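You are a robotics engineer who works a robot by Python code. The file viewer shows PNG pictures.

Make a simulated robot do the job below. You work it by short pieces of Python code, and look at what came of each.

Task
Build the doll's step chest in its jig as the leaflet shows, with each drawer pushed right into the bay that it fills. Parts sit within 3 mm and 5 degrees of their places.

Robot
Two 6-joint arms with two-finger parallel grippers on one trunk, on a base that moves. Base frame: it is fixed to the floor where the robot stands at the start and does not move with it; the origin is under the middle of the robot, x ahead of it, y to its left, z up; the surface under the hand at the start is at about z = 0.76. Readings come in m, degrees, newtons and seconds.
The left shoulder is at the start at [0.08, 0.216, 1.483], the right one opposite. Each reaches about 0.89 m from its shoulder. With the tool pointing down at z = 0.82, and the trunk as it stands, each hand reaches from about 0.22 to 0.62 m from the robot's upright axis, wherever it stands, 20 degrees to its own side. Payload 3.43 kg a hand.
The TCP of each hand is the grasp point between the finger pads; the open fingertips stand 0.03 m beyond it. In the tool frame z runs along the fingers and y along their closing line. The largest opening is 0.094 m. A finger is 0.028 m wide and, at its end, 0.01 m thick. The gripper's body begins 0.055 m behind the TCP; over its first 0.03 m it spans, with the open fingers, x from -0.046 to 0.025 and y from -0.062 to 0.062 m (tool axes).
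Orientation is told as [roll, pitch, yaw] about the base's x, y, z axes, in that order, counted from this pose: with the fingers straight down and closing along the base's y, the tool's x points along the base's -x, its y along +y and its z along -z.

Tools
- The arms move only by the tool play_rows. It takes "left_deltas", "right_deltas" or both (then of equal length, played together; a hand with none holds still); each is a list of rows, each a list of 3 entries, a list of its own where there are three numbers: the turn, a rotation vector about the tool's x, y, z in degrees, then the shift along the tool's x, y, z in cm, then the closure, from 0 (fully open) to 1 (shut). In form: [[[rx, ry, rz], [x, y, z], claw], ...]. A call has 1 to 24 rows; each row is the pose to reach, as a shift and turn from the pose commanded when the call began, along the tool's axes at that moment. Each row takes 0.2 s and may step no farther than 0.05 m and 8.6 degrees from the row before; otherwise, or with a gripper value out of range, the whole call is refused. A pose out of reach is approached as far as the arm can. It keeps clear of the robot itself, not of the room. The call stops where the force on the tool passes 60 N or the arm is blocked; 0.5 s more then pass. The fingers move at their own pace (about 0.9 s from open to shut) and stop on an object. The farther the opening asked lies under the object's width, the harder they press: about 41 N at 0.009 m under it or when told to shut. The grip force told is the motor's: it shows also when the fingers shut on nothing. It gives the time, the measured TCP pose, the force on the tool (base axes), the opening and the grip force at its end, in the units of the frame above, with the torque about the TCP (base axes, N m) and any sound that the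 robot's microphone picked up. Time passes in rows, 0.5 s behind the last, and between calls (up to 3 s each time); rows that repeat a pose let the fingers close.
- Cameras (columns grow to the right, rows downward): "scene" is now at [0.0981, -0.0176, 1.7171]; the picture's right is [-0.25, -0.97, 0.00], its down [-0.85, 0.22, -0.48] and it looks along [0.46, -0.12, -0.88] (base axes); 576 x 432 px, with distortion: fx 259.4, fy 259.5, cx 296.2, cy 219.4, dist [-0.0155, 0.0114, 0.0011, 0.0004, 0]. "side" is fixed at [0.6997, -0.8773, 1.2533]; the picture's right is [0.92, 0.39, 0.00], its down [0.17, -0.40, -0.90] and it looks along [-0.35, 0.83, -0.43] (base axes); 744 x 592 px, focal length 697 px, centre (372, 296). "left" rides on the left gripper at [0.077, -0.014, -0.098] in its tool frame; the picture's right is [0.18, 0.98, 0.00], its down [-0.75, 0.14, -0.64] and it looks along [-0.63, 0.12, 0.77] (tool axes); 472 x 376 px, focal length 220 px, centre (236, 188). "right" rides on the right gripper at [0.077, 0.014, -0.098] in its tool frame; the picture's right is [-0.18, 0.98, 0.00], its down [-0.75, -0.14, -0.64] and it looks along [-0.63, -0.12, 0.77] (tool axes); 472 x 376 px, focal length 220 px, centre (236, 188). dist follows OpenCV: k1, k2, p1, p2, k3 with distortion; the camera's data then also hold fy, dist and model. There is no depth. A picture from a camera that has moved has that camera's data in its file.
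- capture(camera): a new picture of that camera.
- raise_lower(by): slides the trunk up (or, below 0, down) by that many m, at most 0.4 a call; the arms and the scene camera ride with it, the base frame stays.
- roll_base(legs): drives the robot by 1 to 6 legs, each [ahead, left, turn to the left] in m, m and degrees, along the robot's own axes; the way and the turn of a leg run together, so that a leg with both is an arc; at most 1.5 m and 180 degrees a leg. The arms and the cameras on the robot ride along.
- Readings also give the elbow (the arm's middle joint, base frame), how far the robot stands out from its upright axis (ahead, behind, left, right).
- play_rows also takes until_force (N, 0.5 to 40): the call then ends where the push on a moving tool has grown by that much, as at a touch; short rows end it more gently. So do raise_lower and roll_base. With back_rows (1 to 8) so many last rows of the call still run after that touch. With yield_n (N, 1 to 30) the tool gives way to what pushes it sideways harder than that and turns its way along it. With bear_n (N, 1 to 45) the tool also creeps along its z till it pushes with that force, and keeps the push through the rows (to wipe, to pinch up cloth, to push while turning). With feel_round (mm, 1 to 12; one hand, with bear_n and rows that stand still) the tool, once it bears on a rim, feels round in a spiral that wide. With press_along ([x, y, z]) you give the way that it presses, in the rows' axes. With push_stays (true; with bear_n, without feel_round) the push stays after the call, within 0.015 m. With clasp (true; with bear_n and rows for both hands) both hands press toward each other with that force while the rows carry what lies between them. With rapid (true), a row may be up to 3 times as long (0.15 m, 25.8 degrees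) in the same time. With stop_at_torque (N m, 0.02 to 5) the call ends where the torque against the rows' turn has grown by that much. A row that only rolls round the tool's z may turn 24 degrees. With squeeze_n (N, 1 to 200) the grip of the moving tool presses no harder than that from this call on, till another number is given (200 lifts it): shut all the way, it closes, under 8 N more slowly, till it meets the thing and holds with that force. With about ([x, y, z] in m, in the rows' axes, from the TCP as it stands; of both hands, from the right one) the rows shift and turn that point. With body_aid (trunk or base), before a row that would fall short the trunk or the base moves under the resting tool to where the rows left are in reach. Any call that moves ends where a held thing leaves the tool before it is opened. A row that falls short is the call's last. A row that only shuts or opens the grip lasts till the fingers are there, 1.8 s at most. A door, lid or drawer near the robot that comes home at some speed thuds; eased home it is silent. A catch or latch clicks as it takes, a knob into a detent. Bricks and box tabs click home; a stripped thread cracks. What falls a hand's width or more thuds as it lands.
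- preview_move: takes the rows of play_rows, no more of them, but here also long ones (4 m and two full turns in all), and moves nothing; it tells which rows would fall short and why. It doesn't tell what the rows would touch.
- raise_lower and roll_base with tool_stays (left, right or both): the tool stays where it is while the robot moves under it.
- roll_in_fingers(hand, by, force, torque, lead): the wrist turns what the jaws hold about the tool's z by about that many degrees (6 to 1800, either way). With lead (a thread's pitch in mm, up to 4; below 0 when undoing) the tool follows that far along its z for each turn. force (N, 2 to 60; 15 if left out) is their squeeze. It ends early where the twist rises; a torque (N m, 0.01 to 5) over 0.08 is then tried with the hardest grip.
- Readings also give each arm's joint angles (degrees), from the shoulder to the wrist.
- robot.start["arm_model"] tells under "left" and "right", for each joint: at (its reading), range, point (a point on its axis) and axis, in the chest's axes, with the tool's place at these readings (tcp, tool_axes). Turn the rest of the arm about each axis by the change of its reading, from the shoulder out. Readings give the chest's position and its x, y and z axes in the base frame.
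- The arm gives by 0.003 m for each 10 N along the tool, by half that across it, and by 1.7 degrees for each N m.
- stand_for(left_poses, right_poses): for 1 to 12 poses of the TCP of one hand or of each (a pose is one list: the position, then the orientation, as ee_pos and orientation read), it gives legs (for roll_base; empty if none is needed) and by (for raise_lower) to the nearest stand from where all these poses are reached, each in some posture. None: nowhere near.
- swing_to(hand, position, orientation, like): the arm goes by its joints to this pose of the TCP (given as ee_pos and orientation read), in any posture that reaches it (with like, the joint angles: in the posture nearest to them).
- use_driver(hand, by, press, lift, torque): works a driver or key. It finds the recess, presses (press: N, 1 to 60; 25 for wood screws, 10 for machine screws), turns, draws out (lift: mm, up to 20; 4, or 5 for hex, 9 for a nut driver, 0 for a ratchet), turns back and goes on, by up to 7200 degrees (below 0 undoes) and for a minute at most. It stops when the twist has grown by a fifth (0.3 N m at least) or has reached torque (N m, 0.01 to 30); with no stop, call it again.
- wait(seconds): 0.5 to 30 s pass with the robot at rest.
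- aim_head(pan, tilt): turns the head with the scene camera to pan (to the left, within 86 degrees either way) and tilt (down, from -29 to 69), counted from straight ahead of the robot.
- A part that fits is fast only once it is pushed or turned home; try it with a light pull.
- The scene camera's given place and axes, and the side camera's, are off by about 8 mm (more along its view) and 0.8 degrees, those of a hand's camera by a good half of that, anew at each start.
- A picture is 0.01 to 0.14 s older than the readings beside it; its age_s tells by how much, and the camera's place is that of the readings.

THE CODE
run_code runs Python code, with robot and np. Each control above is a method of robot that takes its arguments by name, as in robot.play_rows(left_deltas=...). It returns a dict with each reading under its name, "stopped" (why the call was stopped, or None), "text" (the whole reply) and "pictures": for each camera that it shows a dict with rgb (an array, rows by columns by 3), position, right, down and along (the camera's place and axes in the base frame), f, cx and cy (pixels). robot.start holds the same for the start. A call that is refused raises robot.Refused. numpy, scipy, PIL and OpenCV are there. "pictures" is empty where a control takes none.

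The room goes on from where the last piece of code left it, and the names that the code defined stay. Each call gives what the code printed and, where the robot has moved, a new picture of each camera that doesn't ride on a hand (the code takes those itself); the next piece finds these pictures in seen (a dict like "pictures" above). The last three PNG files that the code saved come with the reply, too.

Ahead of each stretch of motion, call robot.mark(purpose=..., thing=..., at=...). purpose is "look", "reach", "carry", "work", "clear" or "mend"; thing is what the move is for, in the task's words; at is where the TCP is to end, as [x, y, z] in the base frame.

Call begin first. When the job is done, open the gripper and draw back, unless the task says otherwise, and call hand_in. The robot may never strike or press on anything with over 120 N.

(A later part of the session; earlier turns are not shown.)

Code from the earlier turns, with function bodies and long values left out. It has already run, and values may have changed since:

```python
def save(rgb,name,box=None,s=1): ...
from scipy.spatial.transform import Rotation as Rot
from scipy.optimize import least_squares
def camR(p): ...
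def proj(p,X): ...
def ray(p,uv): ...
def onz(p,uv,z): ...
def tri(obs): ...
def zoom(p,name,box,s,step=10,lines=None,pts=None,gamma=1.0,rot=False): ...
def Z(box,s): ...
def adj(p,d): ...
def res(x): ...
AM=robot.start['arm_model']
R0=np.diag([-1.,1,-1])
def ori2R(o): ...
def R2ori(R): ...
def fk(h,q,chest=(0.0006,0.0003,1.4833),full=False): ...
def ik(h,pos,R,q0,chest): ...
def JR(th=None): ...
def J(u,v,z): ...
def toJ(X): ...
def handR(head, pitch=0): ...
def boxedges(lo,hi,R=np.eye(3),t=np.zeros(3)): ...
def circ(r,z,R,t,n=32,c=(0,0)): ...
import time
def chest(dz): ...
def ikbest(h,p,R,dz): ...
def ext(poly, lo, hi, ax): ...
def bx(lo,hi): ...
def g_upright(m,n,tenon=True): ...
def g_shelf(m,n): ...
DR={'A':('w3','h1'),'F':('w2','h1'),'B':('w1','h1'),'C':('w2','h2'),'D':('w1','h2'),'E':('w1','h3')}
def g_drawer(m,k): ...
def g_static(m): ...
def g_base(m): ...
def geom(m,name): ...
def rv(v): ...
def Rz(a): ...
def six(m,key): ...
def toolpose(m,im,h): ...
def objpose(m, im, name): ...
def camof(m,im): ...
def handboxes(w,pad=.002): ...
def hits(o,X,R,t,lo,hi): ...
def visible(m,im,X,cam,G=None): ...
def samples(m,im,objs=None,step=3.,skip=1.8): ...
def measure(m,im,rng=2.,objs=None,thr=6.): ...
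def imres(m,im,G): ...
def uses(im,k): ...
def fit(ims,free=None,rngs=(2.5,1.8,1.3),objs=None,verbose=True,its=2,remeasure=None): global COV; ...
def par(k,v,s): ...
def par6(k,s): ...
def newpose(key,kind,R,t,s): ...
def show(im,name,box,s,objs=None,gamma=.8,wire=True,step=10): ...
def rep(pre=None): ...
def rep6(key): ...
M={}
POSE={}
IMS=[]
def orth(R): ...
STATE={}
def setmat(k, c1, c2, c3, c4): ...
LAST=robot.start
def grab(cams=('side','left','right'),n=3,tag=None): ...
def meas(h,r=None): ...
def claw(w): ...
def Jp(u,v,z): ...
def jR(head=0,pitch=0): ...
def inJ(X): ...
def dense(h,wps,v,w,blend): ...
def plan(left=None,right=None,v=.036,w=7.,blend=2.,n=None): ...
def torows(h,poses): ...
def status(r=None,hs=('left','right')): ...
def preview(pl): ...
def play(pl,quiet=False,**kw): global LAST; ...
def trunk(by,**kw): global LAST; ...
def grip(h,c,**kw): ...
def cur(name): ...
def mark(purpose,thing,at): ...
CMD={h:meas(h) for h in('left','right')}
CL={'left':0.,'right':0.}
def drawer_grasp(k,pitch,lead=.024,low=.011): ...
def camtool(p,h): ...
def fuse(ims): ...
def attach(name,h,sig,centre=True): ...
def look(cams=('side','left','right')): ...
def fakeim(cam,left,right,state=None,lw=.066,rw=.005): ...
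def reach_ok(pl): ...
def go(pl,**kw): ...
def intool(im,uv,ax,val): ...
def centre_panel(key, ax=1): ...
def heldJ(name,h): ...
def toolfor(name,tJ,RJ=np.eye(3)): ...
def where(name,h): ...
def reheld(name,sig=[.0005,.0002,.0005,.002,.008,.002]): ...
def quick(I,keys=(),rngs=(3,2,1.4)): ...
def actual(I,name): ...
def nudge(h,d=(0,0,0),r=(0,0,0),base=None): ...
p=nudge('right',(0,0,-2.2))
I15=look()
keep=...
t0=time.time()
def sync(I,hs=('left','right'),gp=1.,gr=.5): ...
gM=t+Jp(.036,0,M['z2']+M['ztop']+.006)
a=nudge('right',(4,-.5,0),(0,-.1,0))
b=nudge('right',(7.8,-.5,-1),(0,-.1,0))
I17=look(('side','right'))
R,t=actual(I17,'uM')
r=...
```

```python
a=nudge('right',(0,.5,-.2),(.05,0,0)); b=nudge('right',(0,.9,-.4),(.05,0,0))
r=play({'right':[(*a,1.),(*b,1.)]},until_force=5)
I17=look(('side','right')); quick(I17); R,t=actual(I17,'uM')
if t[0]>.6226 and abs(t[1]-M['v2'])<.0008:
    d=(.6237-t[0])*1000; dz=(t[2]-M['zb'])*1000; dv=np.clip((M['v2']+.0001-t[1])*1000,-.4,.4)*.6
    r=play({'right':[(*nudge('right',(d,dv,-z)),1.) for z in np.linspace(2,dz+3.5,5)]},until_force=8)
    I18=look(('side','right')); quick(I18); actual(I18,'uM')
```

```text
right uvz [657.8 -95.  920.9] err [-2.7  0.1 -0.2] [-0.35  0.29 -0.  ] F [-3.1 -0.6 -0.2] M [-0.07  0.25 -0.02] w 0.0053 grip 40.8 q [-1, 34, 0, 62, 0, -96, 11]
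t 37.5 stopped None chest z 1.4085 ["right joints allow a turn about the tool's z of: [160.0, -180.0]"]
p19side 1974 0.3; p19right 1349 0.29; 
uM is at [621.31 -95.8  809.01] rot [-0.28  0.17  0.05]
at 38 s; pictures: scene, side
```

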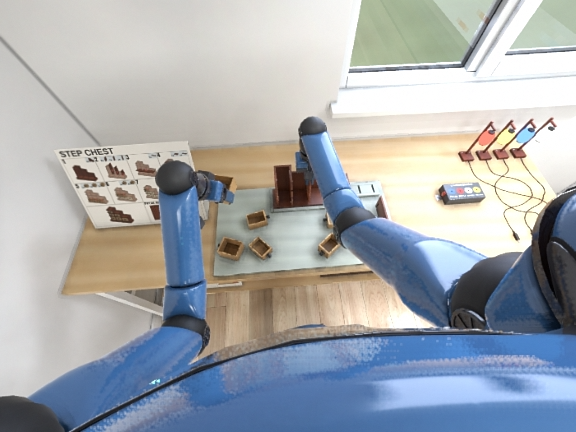

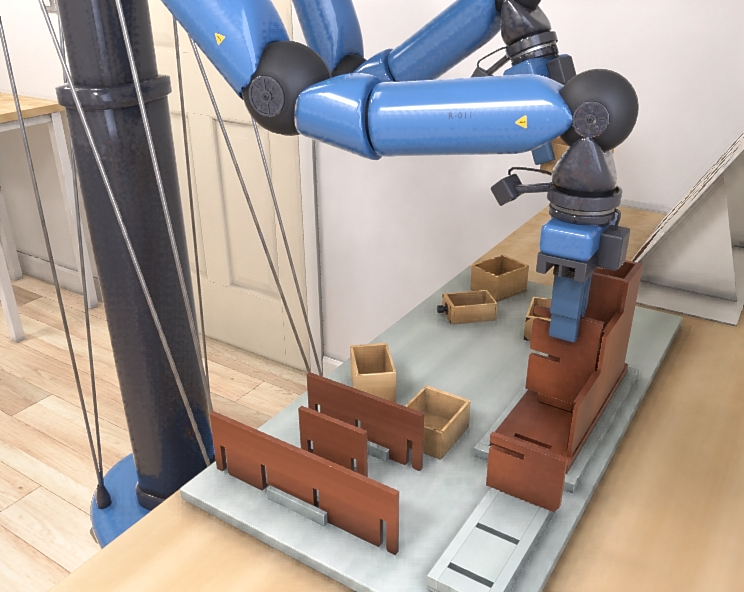

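```python
a=nudge('right',(0,0,-.2),(.2,0,0)); b=nudge('right',(0,0,-.5),(.35,0,0))
r=play({'right':[(*a,1.),(*b,1.)]},until_force=5)
I17=look(('side','right')); quick(I17); R,t=actual(I17,'uM')
if t[0]>.6226 and abs(t[1]-M['v2'])<.0008:
    d=(.6237-t[0])*1000; dz=(t[2]-M['zb'])*1000
    r=play({'right':[(*nudge('right',(d,0,-z),(-.15,0,0)),1.) for z in np.linspace(2,dz+3.5,5)]},until_force=8)
    I18=look(('side','right')); quick(I18); actual(I18,'uM')
```

```text
right uvz [658.3 -95.3 920.2] err [-2.2 -0.2 -0.4] [-0.3  -0.21 -0.  ] F [-0.  -1.5 -0.4] M [-0.12  0.06 -0.02] w 0.0053 grip 40.9 q [-1, 34, 0, 63, 0, -96, 11]
t 38.3 stopped None chest z 1.4083 ["right joints allow a turn about the tool's z of: [160.0, -180.0]"]
p20side 1949 0.27; p20right 1381 0.31; 
uM is at [623.87 -94.8  808.62] rot [ 0.12 -0.21 -0.11]
right uvz [658.9 -95.1 908.2] err [-1.4 -0.   3.2] [-0.15 -0.01 -0.  ] F [-0.6 -0.9  6.8] M [-0.06  0.2  -0.01] w 0.0053 grip 41.0 q [-1, 34, 0, 60, 0, -93, 11]
t 39.6 stopped None chest z 1.4074 ["right joints allow a turn about the tool's z of: [160.0, -180.0]"]
p21side 1921 0.27; p21right 1377 0.33; 
uM is at [624.05 -94.82 796.6 ] rot [ 0.13 -0.12 -0.05]
at 40 s; pictures: scene, side
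```

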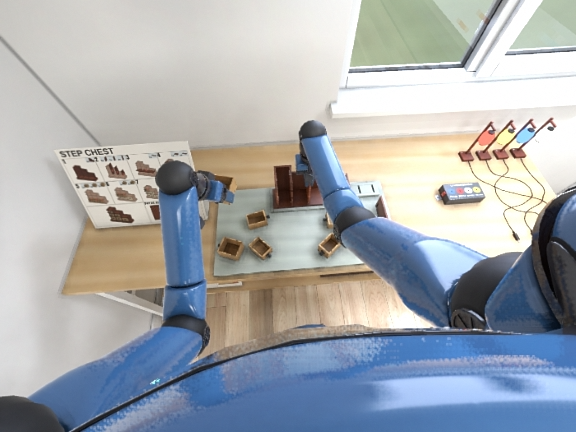

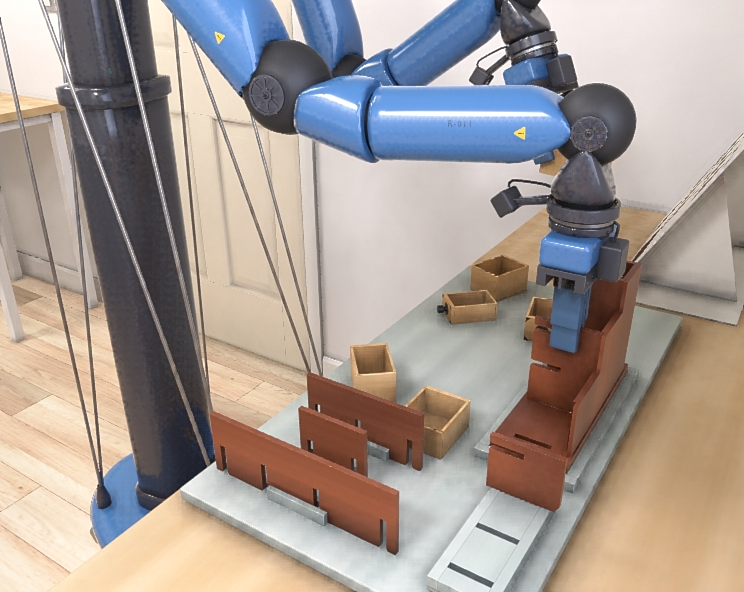

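```python
p=nudge('right',(0,-.2,2.7))
mark('clear','medium upright',p[0]+[0,0,.04])
play({'right':[(*p,1.),(*p,claw(.022)),(*p,claw(.022))]},quiet=True)
newpose('uM1','jig',np.eye(3),[.6239,-.0951,.7966],[.0006,.0004,.001,.01,.006,.008]); STATE['uM']='uM1'
R,t=cur('uS'); gS=t+Jp(.036,0,M['z1']+M['ztop']+.006)
mark('reach','small upright',gS)
go(plan(right=[(p[0]+[0,0,.05],jR(),claw(.024)),(Jp(.672,-.2,.945),None,claw(.028)),(gS+[0,0,.045],None,claw(.028))]))
I19=look(); quick(I19,['uM1','uT1','uS0']); rep6('uM1'); rep6('uT1'); rep6('uS0')
sync(I19,('right',),.7,.5)
R,t=cur('uS'); gS=t+Jp(.036,0,M['z1']+M['ztop']+.006)
go(plan(right=[(gS,jR(),claw(.018))],v=.022),quiet=True)
r=grip('right',1.0)
```

```text
right uvz [ 680.2 -248.6  902. ] err [ 0.4  0.  -0.5] [ 0.  0. -0.] F [ 0.2 -0.3  1. ] M [-0.01 -0.03  0.02] w 0.0282 grip 0.1 q [15, 37, 0, 53, 0, -91, -5]
t 43.0 stopped None chest z 1.4081 ["right joints allow a turn about the tool's z of: [170.0, -160.0]"]
p22side 1560 0.27; p22left 1028 0.24; p22right 735 0.23; 
uM1 [ 0.23  0.02 -0.03 -0.18  0.04 -0.03] sd [0.23 0.25 0.14 0.19 0.18 0.28] ('at', array([624.13, -95.08, 796.57]))
uT1 [-0.08 -0.06  0.3  -0.06  0.06  0.1 ] sd [0.31 0.29 0.18 0.15 0.14 0.33] ('at', array([623.52, -31.06, 796.6 ]))
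uS0 [-0.37  0.79  0.27 -0.19 -0.04  0.05] sd [0.11 0.18 0.12 0.17 0.12 0.15] ('at', array([ 643.63, -248.71,  790.77]))
right sync [0.08 0.31 0.09] [-0.    0.02  0.02]
right uvz [ 678.2 -249.   857.4] err [-1.4 -0.3 -0.1] [-0.  -0.3 -0. ] F [-0.2  0.4  0.3] M [ 0.   -0.01 -0.05] w 0.0054 grip 41.1 q [15, 39, 0, 42, 0, -81, -5]
t 45.7 stopped None chest z 1.4081 ["right joints allow a turn about the tool's z of: [170.0, -160.0]"]
at 46 s; pictures: scene, side
```

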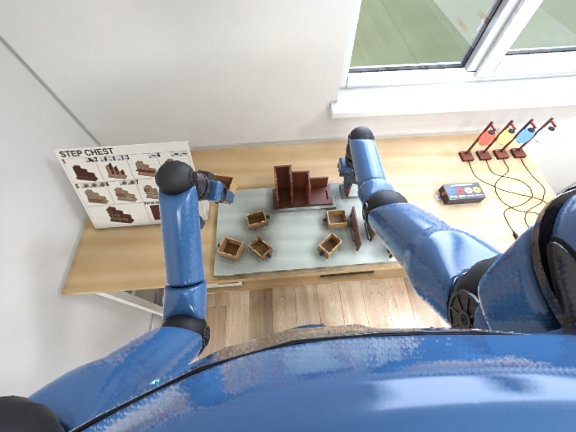

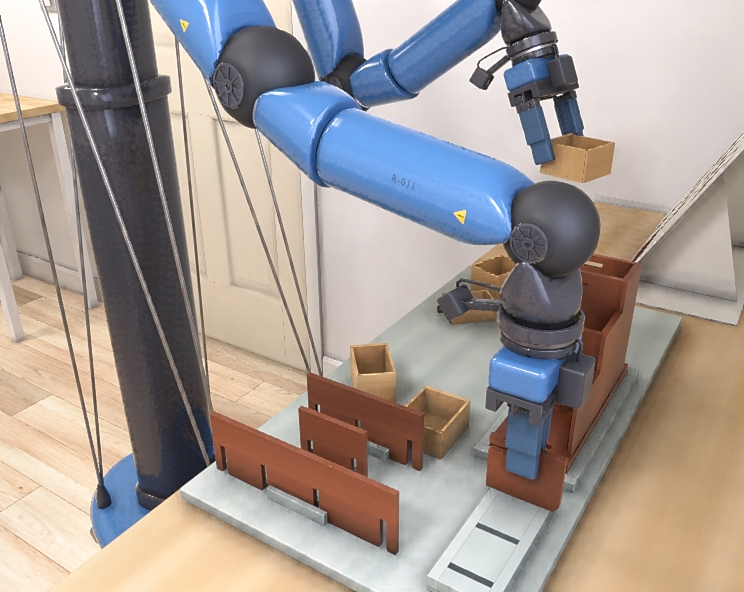

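```python
kS=attach('uS','right',[.001]*3+[.012]*3); centre_panel(kS)
g=CMD['right'][0]
stage=toolfor('uS',[M['uf']-.002,M['v3']-.003,M['zb']+.015]); via=toolfor('uS',[M['uf']-.004,M['v3']-.03,M['zb']+.022])
mark('carry','small upright',toolfor('uS',[M['uf'],M['v3'],M['zb']])[0])
go(plan(right=[(g+[0,0,.032],jR()),via,stage],v=.022,blend=1.5))
I20=look(); quick(I20,[kS]); rep6(kS); actual(I20,'uS'); where('uS','right')
show(I20['right'],'a.png',(150,20,350,170),7,gamma=.7)
```

```text
right uvz [ 658.  -172.8  878.1] err [ 0.1 -0.4 -0.2] [-0.1   0.16  0.1 ] F [-0.8 -0.  -1. ] M [ 0.03 -0.05 -0.01] w 0.005 grip 41.4 q [7, 33, 0, 57, 0, -90, 3]
t 47.5 stopped None chest z 1.4081 ["right joints allow a turn about the tool's z of: [170.0, -170.0]"]
p23side 1698 0.26; p23left 1008 0.24; p23right 1086 0.42; 
uSh23 [-0.77 -0.06  0.25 -0.06  0.1  -0.  ] sd [0.13 0.08 0.11 0.08 0.14 0.1 ] ('at', array([35.23, -0.06, 67.  ]))
uS is at [ 622.3  -172.7   810.28] rot [-0.05  0.39  0.06]
uS at [ 622.64 -172.56  811.35] rot [0.06 0.1  0.  ]
at 48 s; pictures: scene, side, a.png
```

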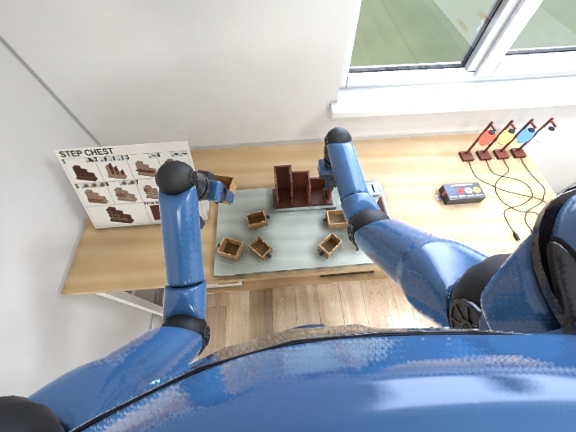

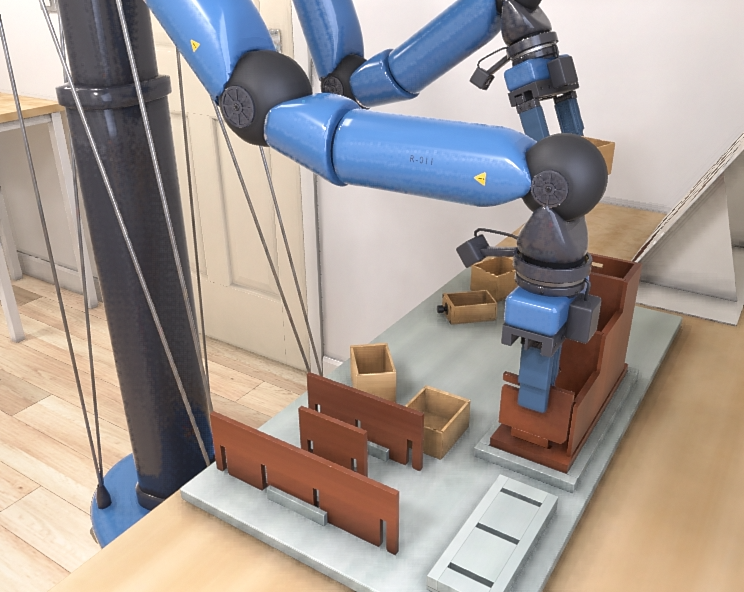

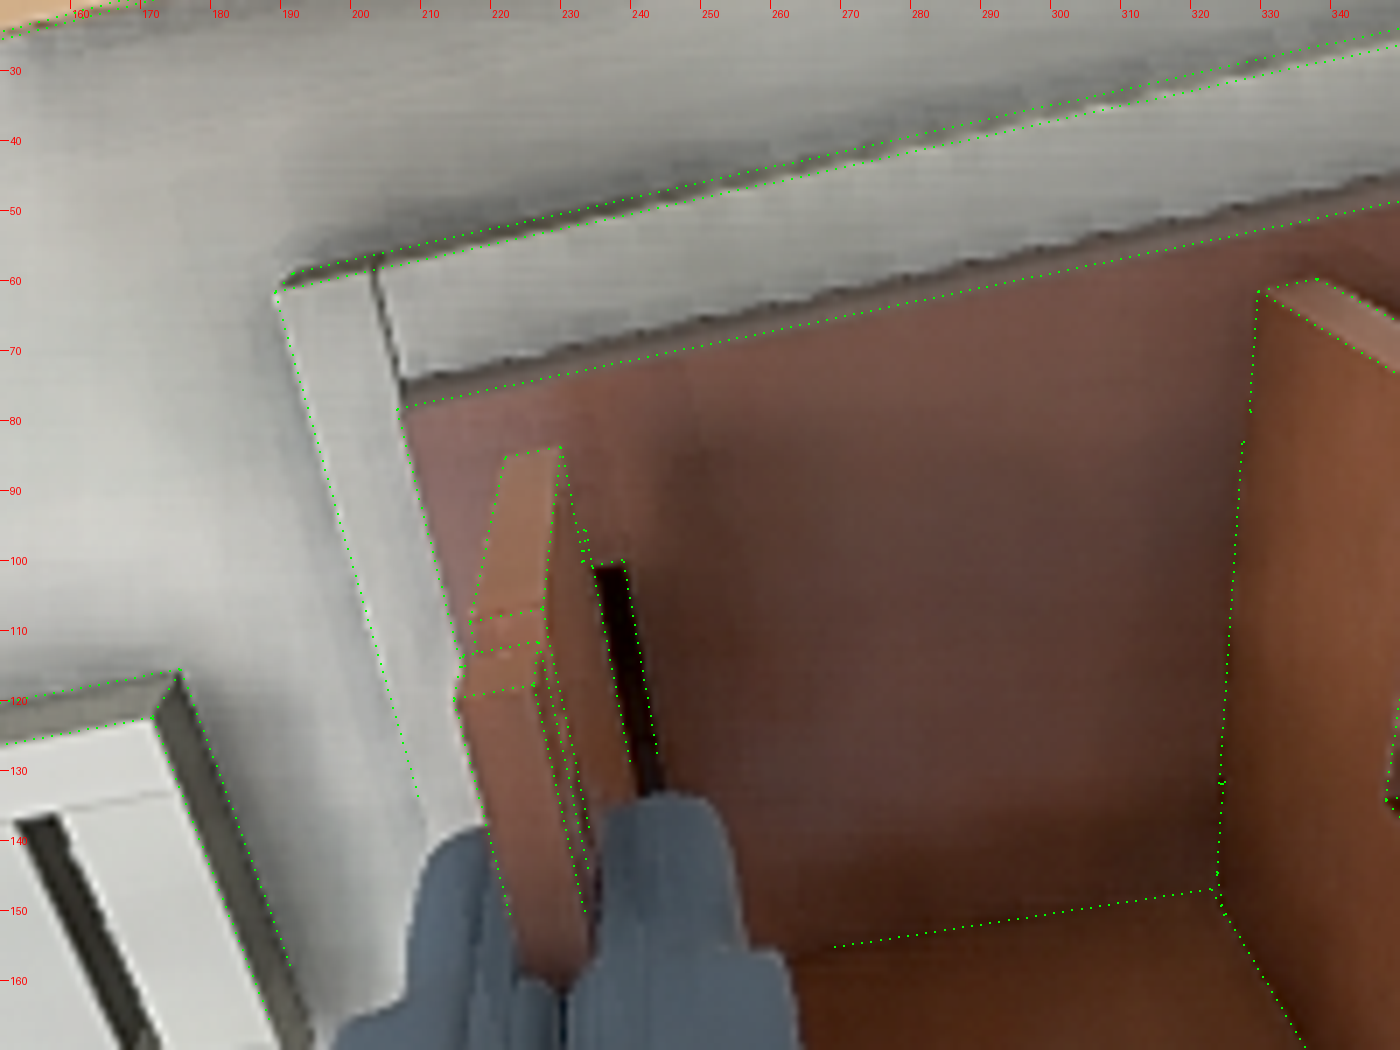

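```python
mark('work','small upright',toolfor('uS',[M['uf'],M['v3'],M['zb']])[0])
rows=[nudge('right',(1.0,2.2,0),(0,-.2,0))]+[nudge('right',(1.2,3.6,-z),(0,-.2,0)) for z in(.5,2.5,6,10,14,17.2)]
r=play({'right':[(*p,1.) for p in rows]},until_force=8)
I21=look(('side','right')); quick(I21); actual(I21,'uS')
show(I21['side'],'a.png',(470,340,600,490),8,gamma=.7)
```

```text
right uvz [ 658.7 -169.1  863.6] err [-0.4 -0.2  2.5] [-0.2  -0.24 -0.01] F [ 1.6 -0.6  6.9] M [-0.01  0.05 -0.04] w 0.005 grip 40.8 q [6, 33, 0, 54, 0, -86, 3]
t 49.3 stopped None chest z 1.4087 ["right joints allow a turn about the tool's z of: [170.0, -170.0]"]
p24side 1637 0.25; p24right 1043 0.43; 
uS is at [ 623.8  -169.25  796.43] rot [-0.03 -0.23 -0.04]
at 49 s; pictures: scene, side, a.png
```

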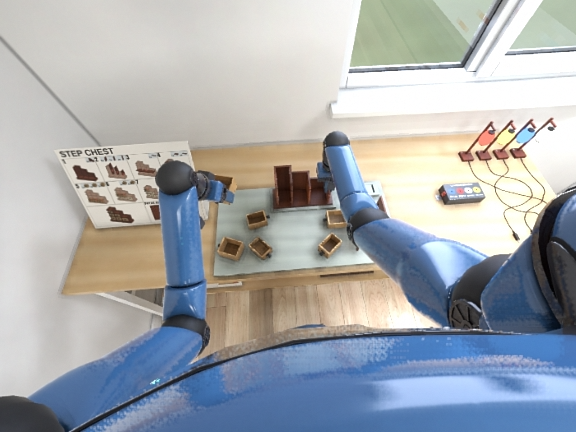

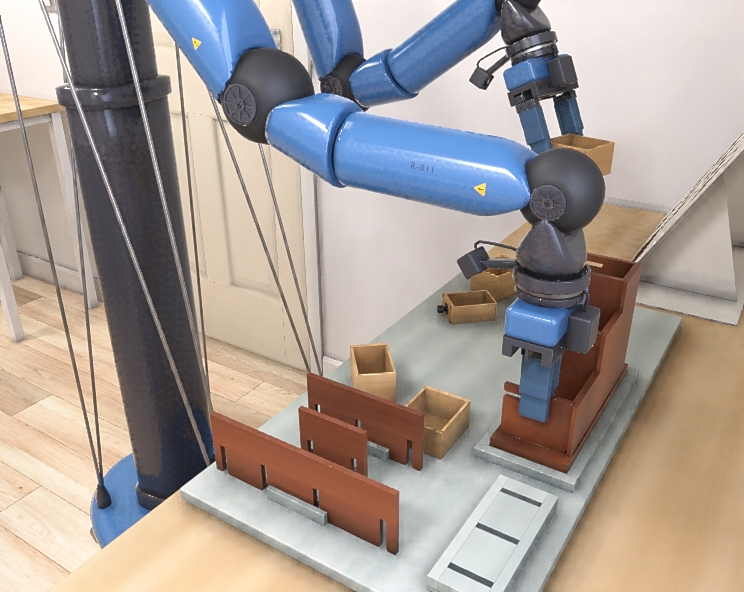

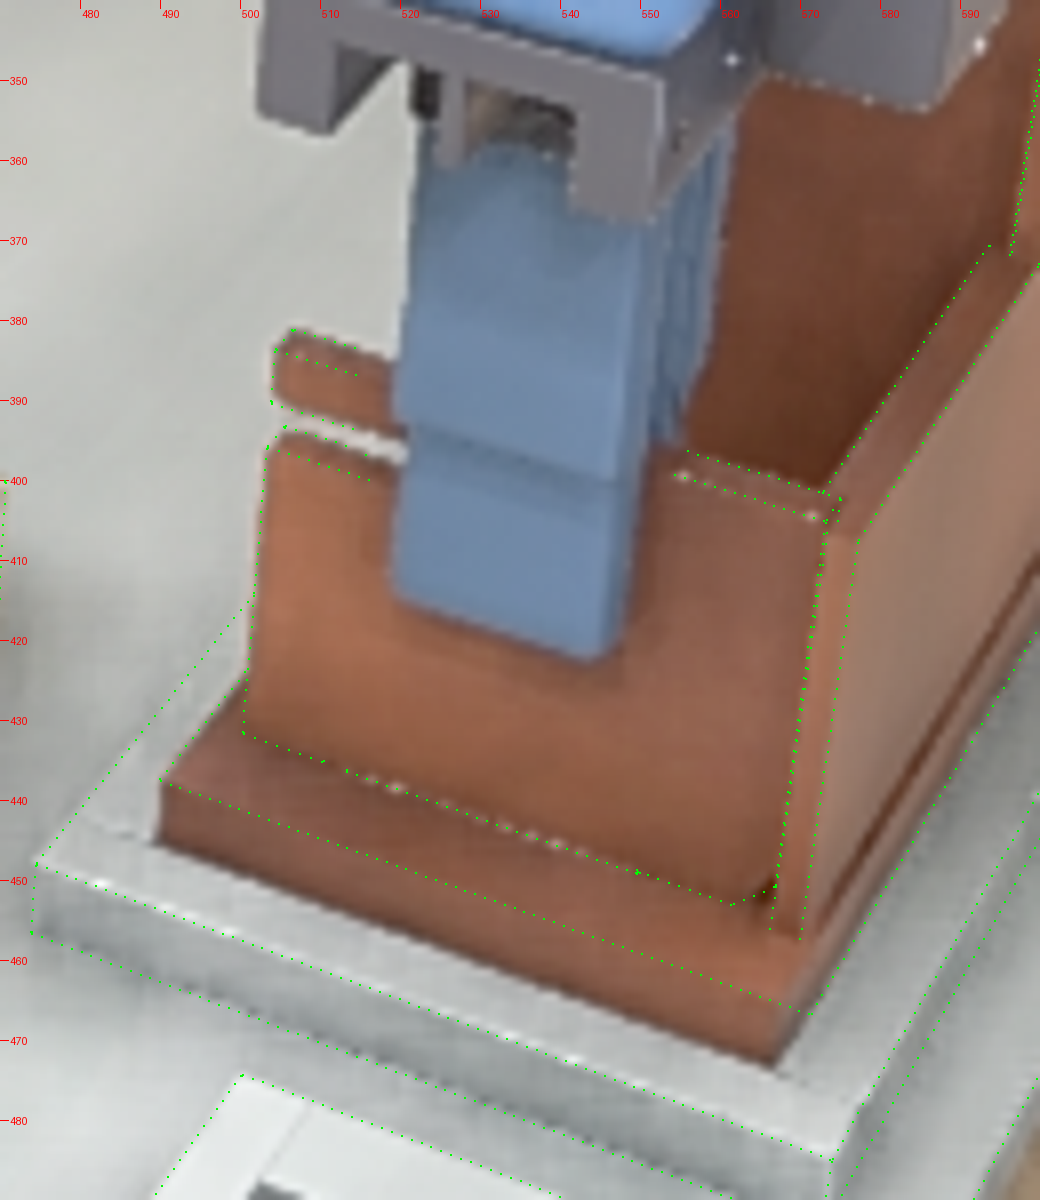

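```python
lib4=r'''
def surf(lo,hi,d=.006):
    lo,hi=np.array(lo),np.array(hi); ax=[np.linspace(lo[i],hi[i],max(2,int((hi[i]-lo[i])/d)+2)) for i in range(3)]
    G=np.stack(np.meshgrid(*ax,indexing='ij'),-1).reshape(-1,3); return G[(np.isclose(G,lo)|np.isclose(G,hi)).any(1)]
def handpts(h,w):
    P_={}; sg=-1 if h=='left' else 1
    P_['body']=np.r_[surf((-.025,-.052,-.10),(.025,.052,-.055)),surf((-.046,-.02,-.10),(-.02,.02,-.058))]
    f=[]
    for s in(-1,1):
        a,b=sorted((s*w/2,s*(w/2+.0105))); f.append(surf((-.014,a,0),(.014,b,.03),.004))
        a,b=sorted((s*(w/2-.002),s*(w/2+.015))); f.append(surf((-.0145,a,-.07),(.0145,b,.002),.005))
    P_['fingers']=np.concatenate(f)
    P_['wrist']=np.array([[r*np.cos(a),r*np.sin(a),z] for a in np.linspace(0,6.283,30) for z,r in[(-.105,.034),(-.12,.036),(-.135,.036),(-.15,.04),(-.17,.042),(-.19,.043),(-.205,.044),(-.225,.04),(-.24,.028)]])
    P_['camera']=np.r_[surf((.066,sg*.015-.018,-.128),(.108,sg*.015+.018,-.086)),surf((.03,-.008,-.135),(.08,.02,-.105))]
    return P_
def worldboxes(skip=()):
    out=[]
    for n in ['static','base']+list(STATE):
        if n in skip or(n in STATE and POSE[STATE[n]][0] in('left','right')): continue
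        R,t=(Rz(M['th']),np.zeros(3)) if n in('static','base') else cur(n)
        out+=[(n,R,t,np.array(lo),np.array(hi)) for lo,hi in geom(M,n)[1]]
    out.append(('table',Rz(M['th']),np.zeros(3),np.array([.355,-1,.7]),np.array([1.2,1,.762])))
    out.append(('leaflet',Rz(M['th']),np.zeros(3),np.array([.605,.29,.76]),np.array([.82,.74,.86])))
    out.append(('leaflet',Rz(M['th']),np.zeros(3),np.array([.68,.29,.76]),np.array([.82,.74,1.02])))
    return out
def sdist(X,R,t,lo,hi):
    L=(X-t)@R; d=np.maximum(lo-L,L-hi); return (np.linalg.norm(np.maximum(d,0),axis=1)+np.minimum(d.max(1),0)).min()
def armsegs(h,q,ch):
    p,R,pts=fk(h,q,ch,True); return [(pts[1],pts[3],.07),(pts[3],pts[5],.055),(pts[5],p-R[:,2]*.06,.06),(p-R[:,2]*.06,p+R[:,2]*.05,.05),(p+R@[.04,0,-.11],p+R@[.088,0,-.107],.028)]
def segd(a,b,c,d):
    A=np.linspace(a,b,12);B=np.linspace(c,d,12); return np.linalg.norm(A[:,None]-B[None],axis=-1).min()
def check(pl,held=None,skip=(),q0=None,dz=0,wfix=None,start=None,lim=.03,other=None):
    W=worldboxes(skip); ch=np.array(LAST['chest position'])+[0,0,dz]; QQ={}
    for h,ps in pl.items():
        q=np.array((q0 or {}).get(h,LAST[h+'_joint angles']),float); rg=np.array(AM[h]['range']); res={}; qs=[]; prev=(start or {}).get(h,(*CMD[h],CL[h]))
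        hd=(held or {}).get(h); HP=None
        if hd is None:
            hh=[n for n in STATE if POSE[STATE[n]][0]==h]; hd=(hh[0],*cur(hh[0])) if hh else None
        if hd: HP=np.concatenate([surf(lo,hi) for lo,hi in geom(M,hd[0])[1]])@hd[1].T+hd[2]
        for i,p_ in enumerate(ps):
            for s in(.5,1):
                p=prev[0]+s*(p_[0]-prev[0]); R=rv(s*Rot.from_matrix(p_[1]@prev[1].T).as_rotvec())@prev[1]
                w=max(.094*(1-p_[2]),(M[DR[hd[0]][0]] if hd[0] in DR else .005) if hd else 0)
                q,e=ik(h,p,R,q,ch)
                P_=handpts(h,w)
                if hd: P_['held']=HP
                for k,X in P_.items():
                    Xw=X@R.T+p
                    for n,Rb,tb,lo,hi in W:
                        d=sdist(Xw,Rb,tb,lo,hi)
                        if d<res.get((k,n),(lim,))[0]: res[(k,n)]=(d,i)
                pts=fk(h,q,ch,True)[2]; Xw=np.linspace(pts[3],pts[5],10)
                for n,Rb,tb,lo,hi in W:
                    d=sdist(Xw,Rb,tb,lo,hi)-.052
                    if d<res.get(('forearm',n),(lim,))[0]: res[('forearm',n)]=(d,i)
            qs.append(np.r_[q,e]); prev=p_
        qs=np.array(qs); QQ[h]=qs[:,:7]; mg=np.minimum(qs[:,:7]-rg[:,0],rg[:,1]-qs[:,:7]).min(0); mg[2]=99
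        print(h,len(ps),'rows; joint margins',np.round(mg).astype(int),'ikerr',round(qs[:,7].max(),1),'max step',np.round(np.abs(np.diff(qs[:,:7],axis=0)).max(0)).astype(int) if len(qs)>1 else '','end',np.round(qs[-1,:7]).astype(int))
        print('   ',', '.join('%s-%s %.0f@%d'%(k[0],k[1],v[0]*1000,v[1]) for k,v in sorted(res.items(),key=lambda kv:kv[1][0])))
    n=len(next(iter(QQ.values()))); dmin=(9,0)
    for i in range(n):
        S=[armsegs(h,QQ[h][i] if h in QQ else (other if other is not None else LAST[h+'_joint angles']),ch) for h in('left','right')]
        d=min(segd(a[0],a[1],b[0],b[1])-a[2]-b[2] for a in S[0] for b in S[1]); dmin=min(dmin,(d,i))
    print('    arm to arm %.0f@%d'%(dmin[0]*1000,dmin[1]))
    return {h:v[-1] for h,v in QQ.items()}
def planfrom(start,**kw):
    sv=(dict(CMD),dict(CL))
    for h,s in start.items(): CMD[h]=s[:2]; CL[h]=s[2]
    try: return plan(**kw)
    finally: CMD.update(sv[0]); CL.update(sv[1])
'''
exec(lib4)
def shelf_grasp(name,y):
    R,t=cur(name); g=t+R@np.array([-.006,y,0]); return g,jR()
def RS(yaw,pitch): # yaw the hand, then pitch about the jig's v
    Rj=Rz(M['th']); return Rj@rv([0,-np.radians(pitch),0])@Rz(np.radians(yaw))@R0
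gL,gLR=shelf_grasp('sL',-.085); print(inJ(gL))
Rs,ts=cur('sL'); hd=('sL',gLR.T@Rs,gLR.T@(ts-gL))
ZS=M['zb']+M['z1']; v0=M['vL']-.085; ust=M['uf']-M['Ds']-.006-.008
wps=[(gL+[0,0,.085],gLR),(Jp(.50,-.22,.965),RS(-50,12)),(Jp(.52,-.09,.95),RS(-90,45)),(Jp(.535,v0,.895),RS(-90,80)),(Jp(ust,v0,ZS),RS(-90,90))]
st_={'right':(gL,gLR,1.)}
pl=planfrom(st_,right=wps)
q=check(pl,held={'right':hd},skip=('sL',),q0={'right':ikbest('right',gL,gLR,-.075)[0]},start=st_)
st2={'right':pl['right'][-1]}
q=check(planfrom(st2,right=[(Jp(M['uf']-.006,v0,ZS),None)]),held={'right':hd},skip=('sL',),q0=q,start=st2)
```

```text
[ 0.4876 -0.3588  0.8507]
right 26 rows; joint margins [ 74  51  99  27  33   4 -58] ikerr 0.0 max step [ 4  4  0 12 26 10 27] end [ -22   -4    0   63 -131  -44  230]
    held-static -5@0, body-B 7@25, held-uT 8@25, held-base 8@25, held-uM 8@25, held-table 18@0, body-static 19@25, wrist-B 20@25, held-sS 22@5, held-sM 24@6
    arm to arm 132@20
right 5 rows; joint margins [ 86  63  99  46  23  72 -67] ikerr 0.0 max step [2 4 0 5 4 1 3] end [ -15    8    0   48 -141  -41  239]
    held-uT -0@4, held-base -0@4, held-uM -0@3, body-B 7@0, forearm-B 8@4, wrist-B 11@3, fingers-uT 15@4, fingers-uM 16@3, body-static 19@0, forearm-static 19@4, wrist-static 27@2
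    arm to arm 138@4
at 49 s; pictures: none, as the robot has not moved
```

```python
from scipy.interpolate import PchipInterpolator
def jplan(h,keys,cl,v=.04,w=7.8,ch=None,ease=1.5,start=None):
    ch=np.array(LAST['chest position']) if ch is None else ch; K=np.array(keys,float)
    Pk=[fk(h,q,ch) for q in K]
    d=[max(np.linalg.norm(b[0]-a[0])/v,np.degrees(Rot.from_matrix(a[1].T@b[1]).magnitude())/w,.3) for a,b in zip(Pk[:-1],Pk[1:])]
    s=np.r_[0,np.cumsum(d)]; f=PchipInterpolator(s,K); ss=np.linspace(0,s[-1],300); Q=f(ss); Pq=[fk(h,q,ch) for q in Q]
    dt=[max(np.linalg.norm(b[0]-a[0])/v,np.degrees(Rot.from_matrix(a[1].T@b[1]).magnitude())/w,np.abs(qb-qa).max()/12) for a,b,qa,qb in zip(Pq[:-1],Pq[1:],Q[:-1],Q[1:])]
    T=np.r_[0,np.cumsum(dt)]; n=int(np.ceil(T[-1]+ease)); tt=np.linspace(0,n,n*20+1); sp=np.minimum(1,np.minimum(tt,n-tt)/ease); cum=np.r_[0,np.cumsum((sp[1:]+sp[:-1])/2)]; cum*=T[-1]/cum[-1]
    Qr=f(np.interp(cum[20::20],T,ss)); cs=np.interp(cum[20::20]/T[-1],np.linspace(0,1,len(cl)),cl)
    return {h:[(*fk(h,q,ch),float(c)) for q,c in zip(Qr,cs)]},Qr
def IK(h,pose,q0): 
    q,e=ik(h,pose[0],pose[1],q0,np.array(LAST['chest position'])); assert e<.5,e; return q
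gL,gLR=shelf_grasp('sL',-.080); hd=('sL',gLR.T@Rs,gLR.T@(ts-gL)); v0=M['vL']-.080
qp=IK('right',(gL,gLR),[33,7,0,90,0,-98,-24]); q1=IK('right',(gL+[0,0,.04],gLR),qp); q2=IK('right',(gL+[0,0,.085],gLR),qp)
q4=IK('right',(Jp(ust-.012,v0,ZS+.04),RS(-90,90)),[-22,-4,0,63,49,44,50]); q5=IK('right',(Jp(ust,v0,ZS),RS(-90,90)),q4)
print(np.round([qp,q1,q2,q4,q5]))
pl,Qr=jplan('right',[qp,q1,q2,q4,q5],[1,1])
st_={'right':(gL,gLR,1.)}
for p,q in zip(pl['right'],Qr): print(np.round(inJ(p[0])*1000),np.round(q))
q=check(pl,held={'right':hd},skip=('sL',),q0={'right':qp},start=st_)
```

```text
[[  33.    7.    0.   90.    0.  -97.  -24.]
 [  33.    8.    0.   96.    0. -104.  -24.]
 [  33.    9.    0.  103.    0. -112.  -24.]
 [ -24.  -10.    0.   76.   60.   40.   38.]
 [ -23.   -4.    0.   62.   50.   44.   49.]]
[ 483. -359.  864.] [ 33.   7.   0.  92.   0. -99. -24.]
[ 482. -359.  900.] [  33.    8.    0.   98.    0. -106.  -24.]
[ 485. -356.  935.] [  33.    9.    0.  103.    0. -111.  -23.]
[ 513. -330.  927.] [  30.    8.    0.  102.    4. -104.  -22.]
[ 538. -300.  921.] [ 26.   7.   0. 102.   7. -97. -20.]
[ 560. -268.  919.] [ 23.   6.   0. 101.  10. -89. -18.]
[ 580. -233.  918.] [ 20.   5.   0. 101.  14. -82. -16.]
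[ 595. -197.  920.] [ 17.   4.   0. 100.  17. -74. -14.]
[ 607. -160.  925.] [ 13.   2.   0.  99.  21. -65. -12.]
[ 615. -124.  931.] [  9.   1.   0.  99.  25. -57. -10.]
[619. -92. 938.] [  6.   0.   0.  98.  28. -48.  -7.]
[619. -64. 945.] [  2.  -1.   0.  97.  32. -40.  -4.]
[616. -41. 951.] [ -1.  -2.   0.  96.  35. -31.  -2.]
[611. -23. 956.] [ -4.  -3.   0.  94.  39. -23.   1.]
[605. -10. 959.] [ -8.  -4.   0.  93.  42. -15.   4.]
[597.  -2. 959.] [-11.  -5.   0.  92.  46.  -6.   8.]
[587.   1. 956.] [-14.  -6.   0.  90.  49.   2.  11.]
[577.  -1. 949.] [-17.  -7.   0.  88.  52.  10.  15.]
[566.  -8. 940.] [-19.  -8.   0.  86.  54.  18.  19.]
[554. -19. 926.] [-22.  -9.   0.  84.  57.  26.  24.]
[541. -36. 909.] [-23.  -9.   0.  81.  59.  33.  30.]
[529. -57. 886.] [-24. -10.   0.  76.  60.  40.  38.]
[537. -59. 856.] [-23.  -6.   0.  66.  53.  43.  46.]
[541. -57. 846.] [-23.  -4.   0.  62.  50.  44.  49.]
right 24 rows; joint margins [ 74  56  99  44 104   4 123] ikerr 0.0 max step [ 4  4  0 10  7  9  9] end [-23  -4   0  62  50  44  49]
    held-static -5@0, held-C -4@7, held-uM -3@9, held-uT -3@11, held-base -3@13, held-sM -3@6, held-sS -3@4, fingers-uT -2@12, fingers-uM 4@10, fingers-base 7@15, body-B 8@23, body-static 19@23, held-table 20@0, wrist-B 24@23
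    arm to arm 88@16
at 49 s; pictures: none, as the robot has not moved
```

```python
def posIK(h,p,wr,q0):
    ch=np.array(LAST['chest position']); q=np.array(q0,float); q[4:]=wr
    def f(x): qq=q.copy(); qq[[0,1,3]]=x; return (fk(h,qq,ch)[0]-p)*1000
    s=least_squares(f,q[[0,1,3]]); q[[0,1,3]]=s.x; return q
def shelfpath(gp,gR,stageP,mid,lift=.085,pre=(-.012,0,.04)):
    qp=IK('right',(gp,gR),[30,7,0,90,0,-98,-24]); q1=IK('right',(gp+[0,0,.04],gR),qp); q2=IK('right',(gp+[0,0,lift],gR),qp)
    q4=IK('right',(stageP[0]+Jp(*pre),stageP[1]),[-22,-4,0,63,49,44,50]); q5=IK('right',stageP,q4)
    K=[qp,q1,q2]
    for p,wr in mid: K.append(posIK('right',Jp(*p),wr,K[-1]))
    return K+[q4,q5]
midL=[((.495,-.30,.955),(3,-92,5)),((.505,-.21,.96),(12,-60,36)),((.515,-.12,.955),(30,-18,48)),((.523,-.07,.925),(50,20,42))]
K=shelfpath(gL,gLR,(Jp(ust,v0,ZS),RS(-90,90)),midL); print(np.round(K))
pl,Qr=jplan('right',K,[1,1])
for p,q in zip(pl['right'],Qr): print(np.round(inJ(p[0])*1000),np.round(q),np.round(inJ(p[1][:,0]),2),np.round(inJ(p[1][:,2]),2))
pl2={'right':pl['right'][2:]}; st2={'right':pl['right'][1]}
q=check(pl2,held={'right':hd},skip=('sL',),q0={'right':Qr[1]},start=st2)
```

```text
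[[  33.    7.    0.   90.    0.  -97.  -24.]
 [  33.    8.    0.   96.    0. -104.  -24.]
 [  33.    9.    0.  103.    0. -112.  -24.]
 [  26.   -4.    0.  119.    3.  -92.    5.]
 [  17.  -17.    0.  123.   12.  -60.   36.]
 [   3.  -22.    0.  111.   30.  -18.   48.]
 [ -15.  -17.    0.   92.   50.   20.   42.]
 [ -24.  -10.    0.   76.   60.   40.   38.]
 [ -23.   -4.    0.   62.   50.   44.   49.]]
[ 483. -359.  864.] [ 33.   7.   0.  92.   0. -99. -24.] [-1. -0. -0.] [ 0. -0. -1.]
[ 482. -359.  899.] [  33.    8.    0.   98.    0. -106.  -24.] [-1. -0.  0.] [-0.  0. -1.]
[ 483. -359.  938.] [  33.    9.    0.  103.    0. -112.  -23.] [-1.    0.   -0.01] [ 0.01 -0.   -1.  ]
[ 491. -352.  955.] [  32.    7.    0.  109.    0. -109.  -19.] [-0.99  0.06 -0.12] [ 0.11 -0.04 -0.99]
[ 493. -338.  958.] [  30.    3.    0.  113.    1. -104.  -12.] [-0.97  0.14 -0.21] [ 0.21 -0.06 -0.98]
[ 494. -321.  958.] [ 29.  -0.   0. 116.   2. -99.  -4.] [-0.93  0.23 -0.3 ] [ 0.29 -0.07 -0.95]
[ 495. -303.  956.] [ 27.  -4.   0. 119.   3. -93.   4.] [-0.87  0.33 -0.37] [ 0.37 -0.06 -0.93]
[ 496. -285.  952.] [ 25.  -7.   0. 120.   4. -87.  11.] [-0.8   0.42 -0.42] [ 0.44 -0.04 -0.89]
[ 496. -267.  949.] [ 23. -10.   0. 121.   6. -81.  18.] [-0.73  0.51 -0.45] [ 0.51 -0.02 -0.86]
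[ 497. -249.  949.] [ 21. -13.   0. 122.   7. -75.  25.] [-0.66  0.59 -0.46] [ 0.58  0.01 -0.82]
[ 499. -231.  952.] [ 19. -15.   0. 122.   9. -68.  31.] [-0.59  0.67 -0.46] [ 0.65  0.05 -0.76]
[ 504. -212.  959.] [ 17. -17.   0. 123.  12. -61.  36.] [-0.52  0.72 -0.45] [ 0.72  0.09 -0.69]
[ 510. -192.  965.] [ 15. -19.   0. 122.  15. -53.  39.] [-0.47  0.77 -0.43] [ 0.78  0.13 -0.61]
[ 513. -172.  965.] [ 12. -20.   0. 120.  18. -45.  43.] [-0.42  0.83 -0.37] [ 0.82  0.18 -0.54]
[ 513. -152.  960.] [  9. -21.   0. 117.  22. -36.  46.] [-0.39  0.87 -0.3 ] [ 0.86  0.22 -0.46]
[ 514. -134.  956.] [  6. -22.   0. 114.  26. -27.  47.] [-0.35  0.91 -0.23] [ 0.89  0.25 -0.37]
[ 515. -117.  955.] [  2. -22.   0. 110.  31. -16.  48.] [-0.31  0.94 -0.16] [ 0.93  0.26 -0.27]
[519. -98. 953.] [ -3. -21.   0. 105.  37.  -5.  47.] [-0.28  0.95 -0.1 ] [ 0.95  0.26 -0.17]
[522. -81. 943.] [ -9. -19.   0.  99.  43.   7.  45.] [-0.24  0.97 -0.05] [ 0.97  0.23 -0.09]
[523. -71. 927.] [-14. -17.   0.  92.  49.  19.  42.] [-0.17  0.98 -0.01] [ 0.98  0.17 -0.04]
[524. -62. 911.] [-20. -14.   0.  85.  55.  30.  40.] [-0.09  1.    0.01] [ 1.    0.09 -0.  ]
[529. -58. 883.] [-24.  -9.   0.  76.  60.  41.  38.] [ 0.  1. -0.] [ 1. -0. -0.]
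[538. -58. 854.] [-24.  -5.   0.  65.  54.  44.  45.] [ 0.01  1.   -0.01] [ 1.   -0.01 -0.  ]
[541. -57. 846.] [-23.  -4.   0.  62.  50.  44.  49.] [-0.  1.  0.] [ 1. -0.  0.]
right 22 rows; joint margins [ 74  44  99  24 104   3 123] ikerr 0.0 max step [ 6  5  0 10  6 12  8] end [-23  -4   0  62  50  44  49]
    held-sM 1@5, held-uT 8@21, held-base 8@21, held-uM 8@21, body-B 8@21, held-sS 18@4, body-static 19@21, wrist-B 24@21
    arm to arm 147@19
at 49 s; pictures: none, as the robot has not moved
```

```python
p=nudge('right',(0,0,2.4))
mark('clear','small upright',p[0]+[0,0,.04])
play({'right':[(*p,1.),(*p,claw(.022)),(*p,claw(.022))]},quiet=True)
newpose('uS1','jig',np.eye(3),[.6238,-.1693,.7966],[.0006,.0004,.001,.01,.006,.008]); STATE['uS']='uS1'
mark('reach','long shelf',gL)
go(plan(right=[(p[0]+[0,0,.05],jR(),claw(.024)),(gL+[0,0,.045],None,claw(.028))]))
I22=look(('scene','side','left','right')); 
IMS[:]=[im for im in IMS if im['pk'] not in('p18','p19','p20','p21','p24') and not(im['cam']=='side' and im['pk'] in('p5','p16','p22','p12'))]
t0=time.time(); fit(IMS,rngs=(2.,1.3),remeasure=IMS[-4:]); print(time.time()-t0); rep()
for k in ['camleft','camright','camside','uT1','uM1','uS1','sL0','sM0','sS0']: rep6(k)
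show(I22['side'],'a.png',(470,240,650,490),5,gamma=.7)
show(I22['right'],'b.png',(150,0,472,240),4.4,gamma=.7)
```

```text
right uvz [ 481.6 -358.6  894.2] err [-1.   0.2 -1.5] [-0.  -0.1 -0. ] F [-0.1 -0.1  1.1] M [ 0.   -0.02  0.01] w 0.0329 grip 0.1 q [33, 7, 0, 98, 0, -105, -24]
t 53.5 stopped None chest z 1.4083 ["right joints allow a turn about the tool's z of: [190.0, -140.0]"]
p25scene 587 0.32; p25side 2164 0.26; p25left 1057 0.23; p25right 865 0.29; 
37.072603940963745
th -169.31(0.37); zm 774.57(0.30); mu0 378.89(0.23); mu1 728.45(0.19); mv0 -403.69(0.26); mv1 256.15(0.27); ju0 607.01(0.18); ju1 714.43(0.20); jv0 -199.42(0.21); jv1 52.40(0.22); zj 786.03(0.30); ru0 648.66(0.19); ru1 712.32(0.20); rv0 -378.98(0.26); rv1 -228.65(0.22); zr 790.67(0.30); zb 796.75(0.30); bu0 618.73(0.18); bu1 706.49(0.20); bv0 -187.47(0.21); bv1 40.71(0.23); v1 -31.36(0.20); v2 -95.40(0.20); v3 -169.43(0.21); vL 22.55(0.21); oa 638.70(0.19); ob 678.88(0.20); ow 6.09(0.05); uf 623.92(0.18); D 72.35(0.06); t 5.88(0.02); ws 6.98(0.04); sd 34.70(0.05); z1 49.19(0.05); z2 93.23(0.07); z3 129.29(0.08); ztop 11.52(0.03); ktop 11.77(0.05); kl 2.84(0.31); kr 4.85(0.05); ku0 693.72(0.18); ku1 700.73(0.18); ta 11.68(0.31); tb 54.69(0.50); td 10.63(0.25); Ds 69.09(0.08); wss 6.82(0.05); sds 34.44(0.09); oh 12.90(0.03); w1 46.55(0.05); w2 56.64(0.06); w3 66.44(0.08); h1 44.22(0.06); h2 36.20(0.07); h3 28.25(0.14); dL 69.18(0.06); dtw 2.83(0.02); dtf 5.02(0.04); kug 696.80(0.19); gw 6.37(0.07)
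camleft [ 1.06  1.75  1.49  0.01  0.34 -0.27] sd [0.26 0.17 0.35 0.02 0.03 0.03] 
camright [-1.23  2.31 -0.86  0.52  0.47  0.29] sd [0.23 0.13 0.32 0.02 0.02 0.03] 
camside [ 2.25 -8.09  1.56 -0.4   0.31  0.18] sd [0.38 0.37 0.41 0.01 0.02 0.02] 
uT1 [ 0.14 -0.23  0.44 -0.05 -0.02  0.13] sd [0.19 0.2  0.3  0.04 0.04 0.11] ('at', array([623.74, -31.23, 796.74]))
uM1 [ 0.07  0.08  0.23 -0.09 -0.03 -0.17] sd [0.19 0.21 0.3  0.06 0.06 0.1 ] ('at', array([623.97, -95.02, 796.83]))
uS1 [-0.08  0.01  0.31 -0.11  0.01  0.19] sd [0.22 0.24 0.31 0.24 0.18 0.29] ('at', array([ 623.72, -169.29,  796.91]))
sL0 [-0.95  0.18 -0.72 -0.04  0.01 -0.06] sd [0.22 0.24 0.31 0.05 0.03 0.02] ('at', array([ 402.55, -358.52,  844.78]))
sM0 [-1.27  0.58 -1.02 -0.16 -0.01 -0.1 ] sd [0.21 0.22 0.31 0.07 0.05 0.04] ('at', array([ 439.63, -248.32,  844.48]))
sS0 [-1.09  0.12 -0.86 -0.14 -0.05 -0.09] sd [0.21 0.23 0.32 0.1  0.09 0.07] ('at', array([ 471.71, -303.48,  844.64]))
at 54 s; pictures: scene, side, a.png, b.png
```

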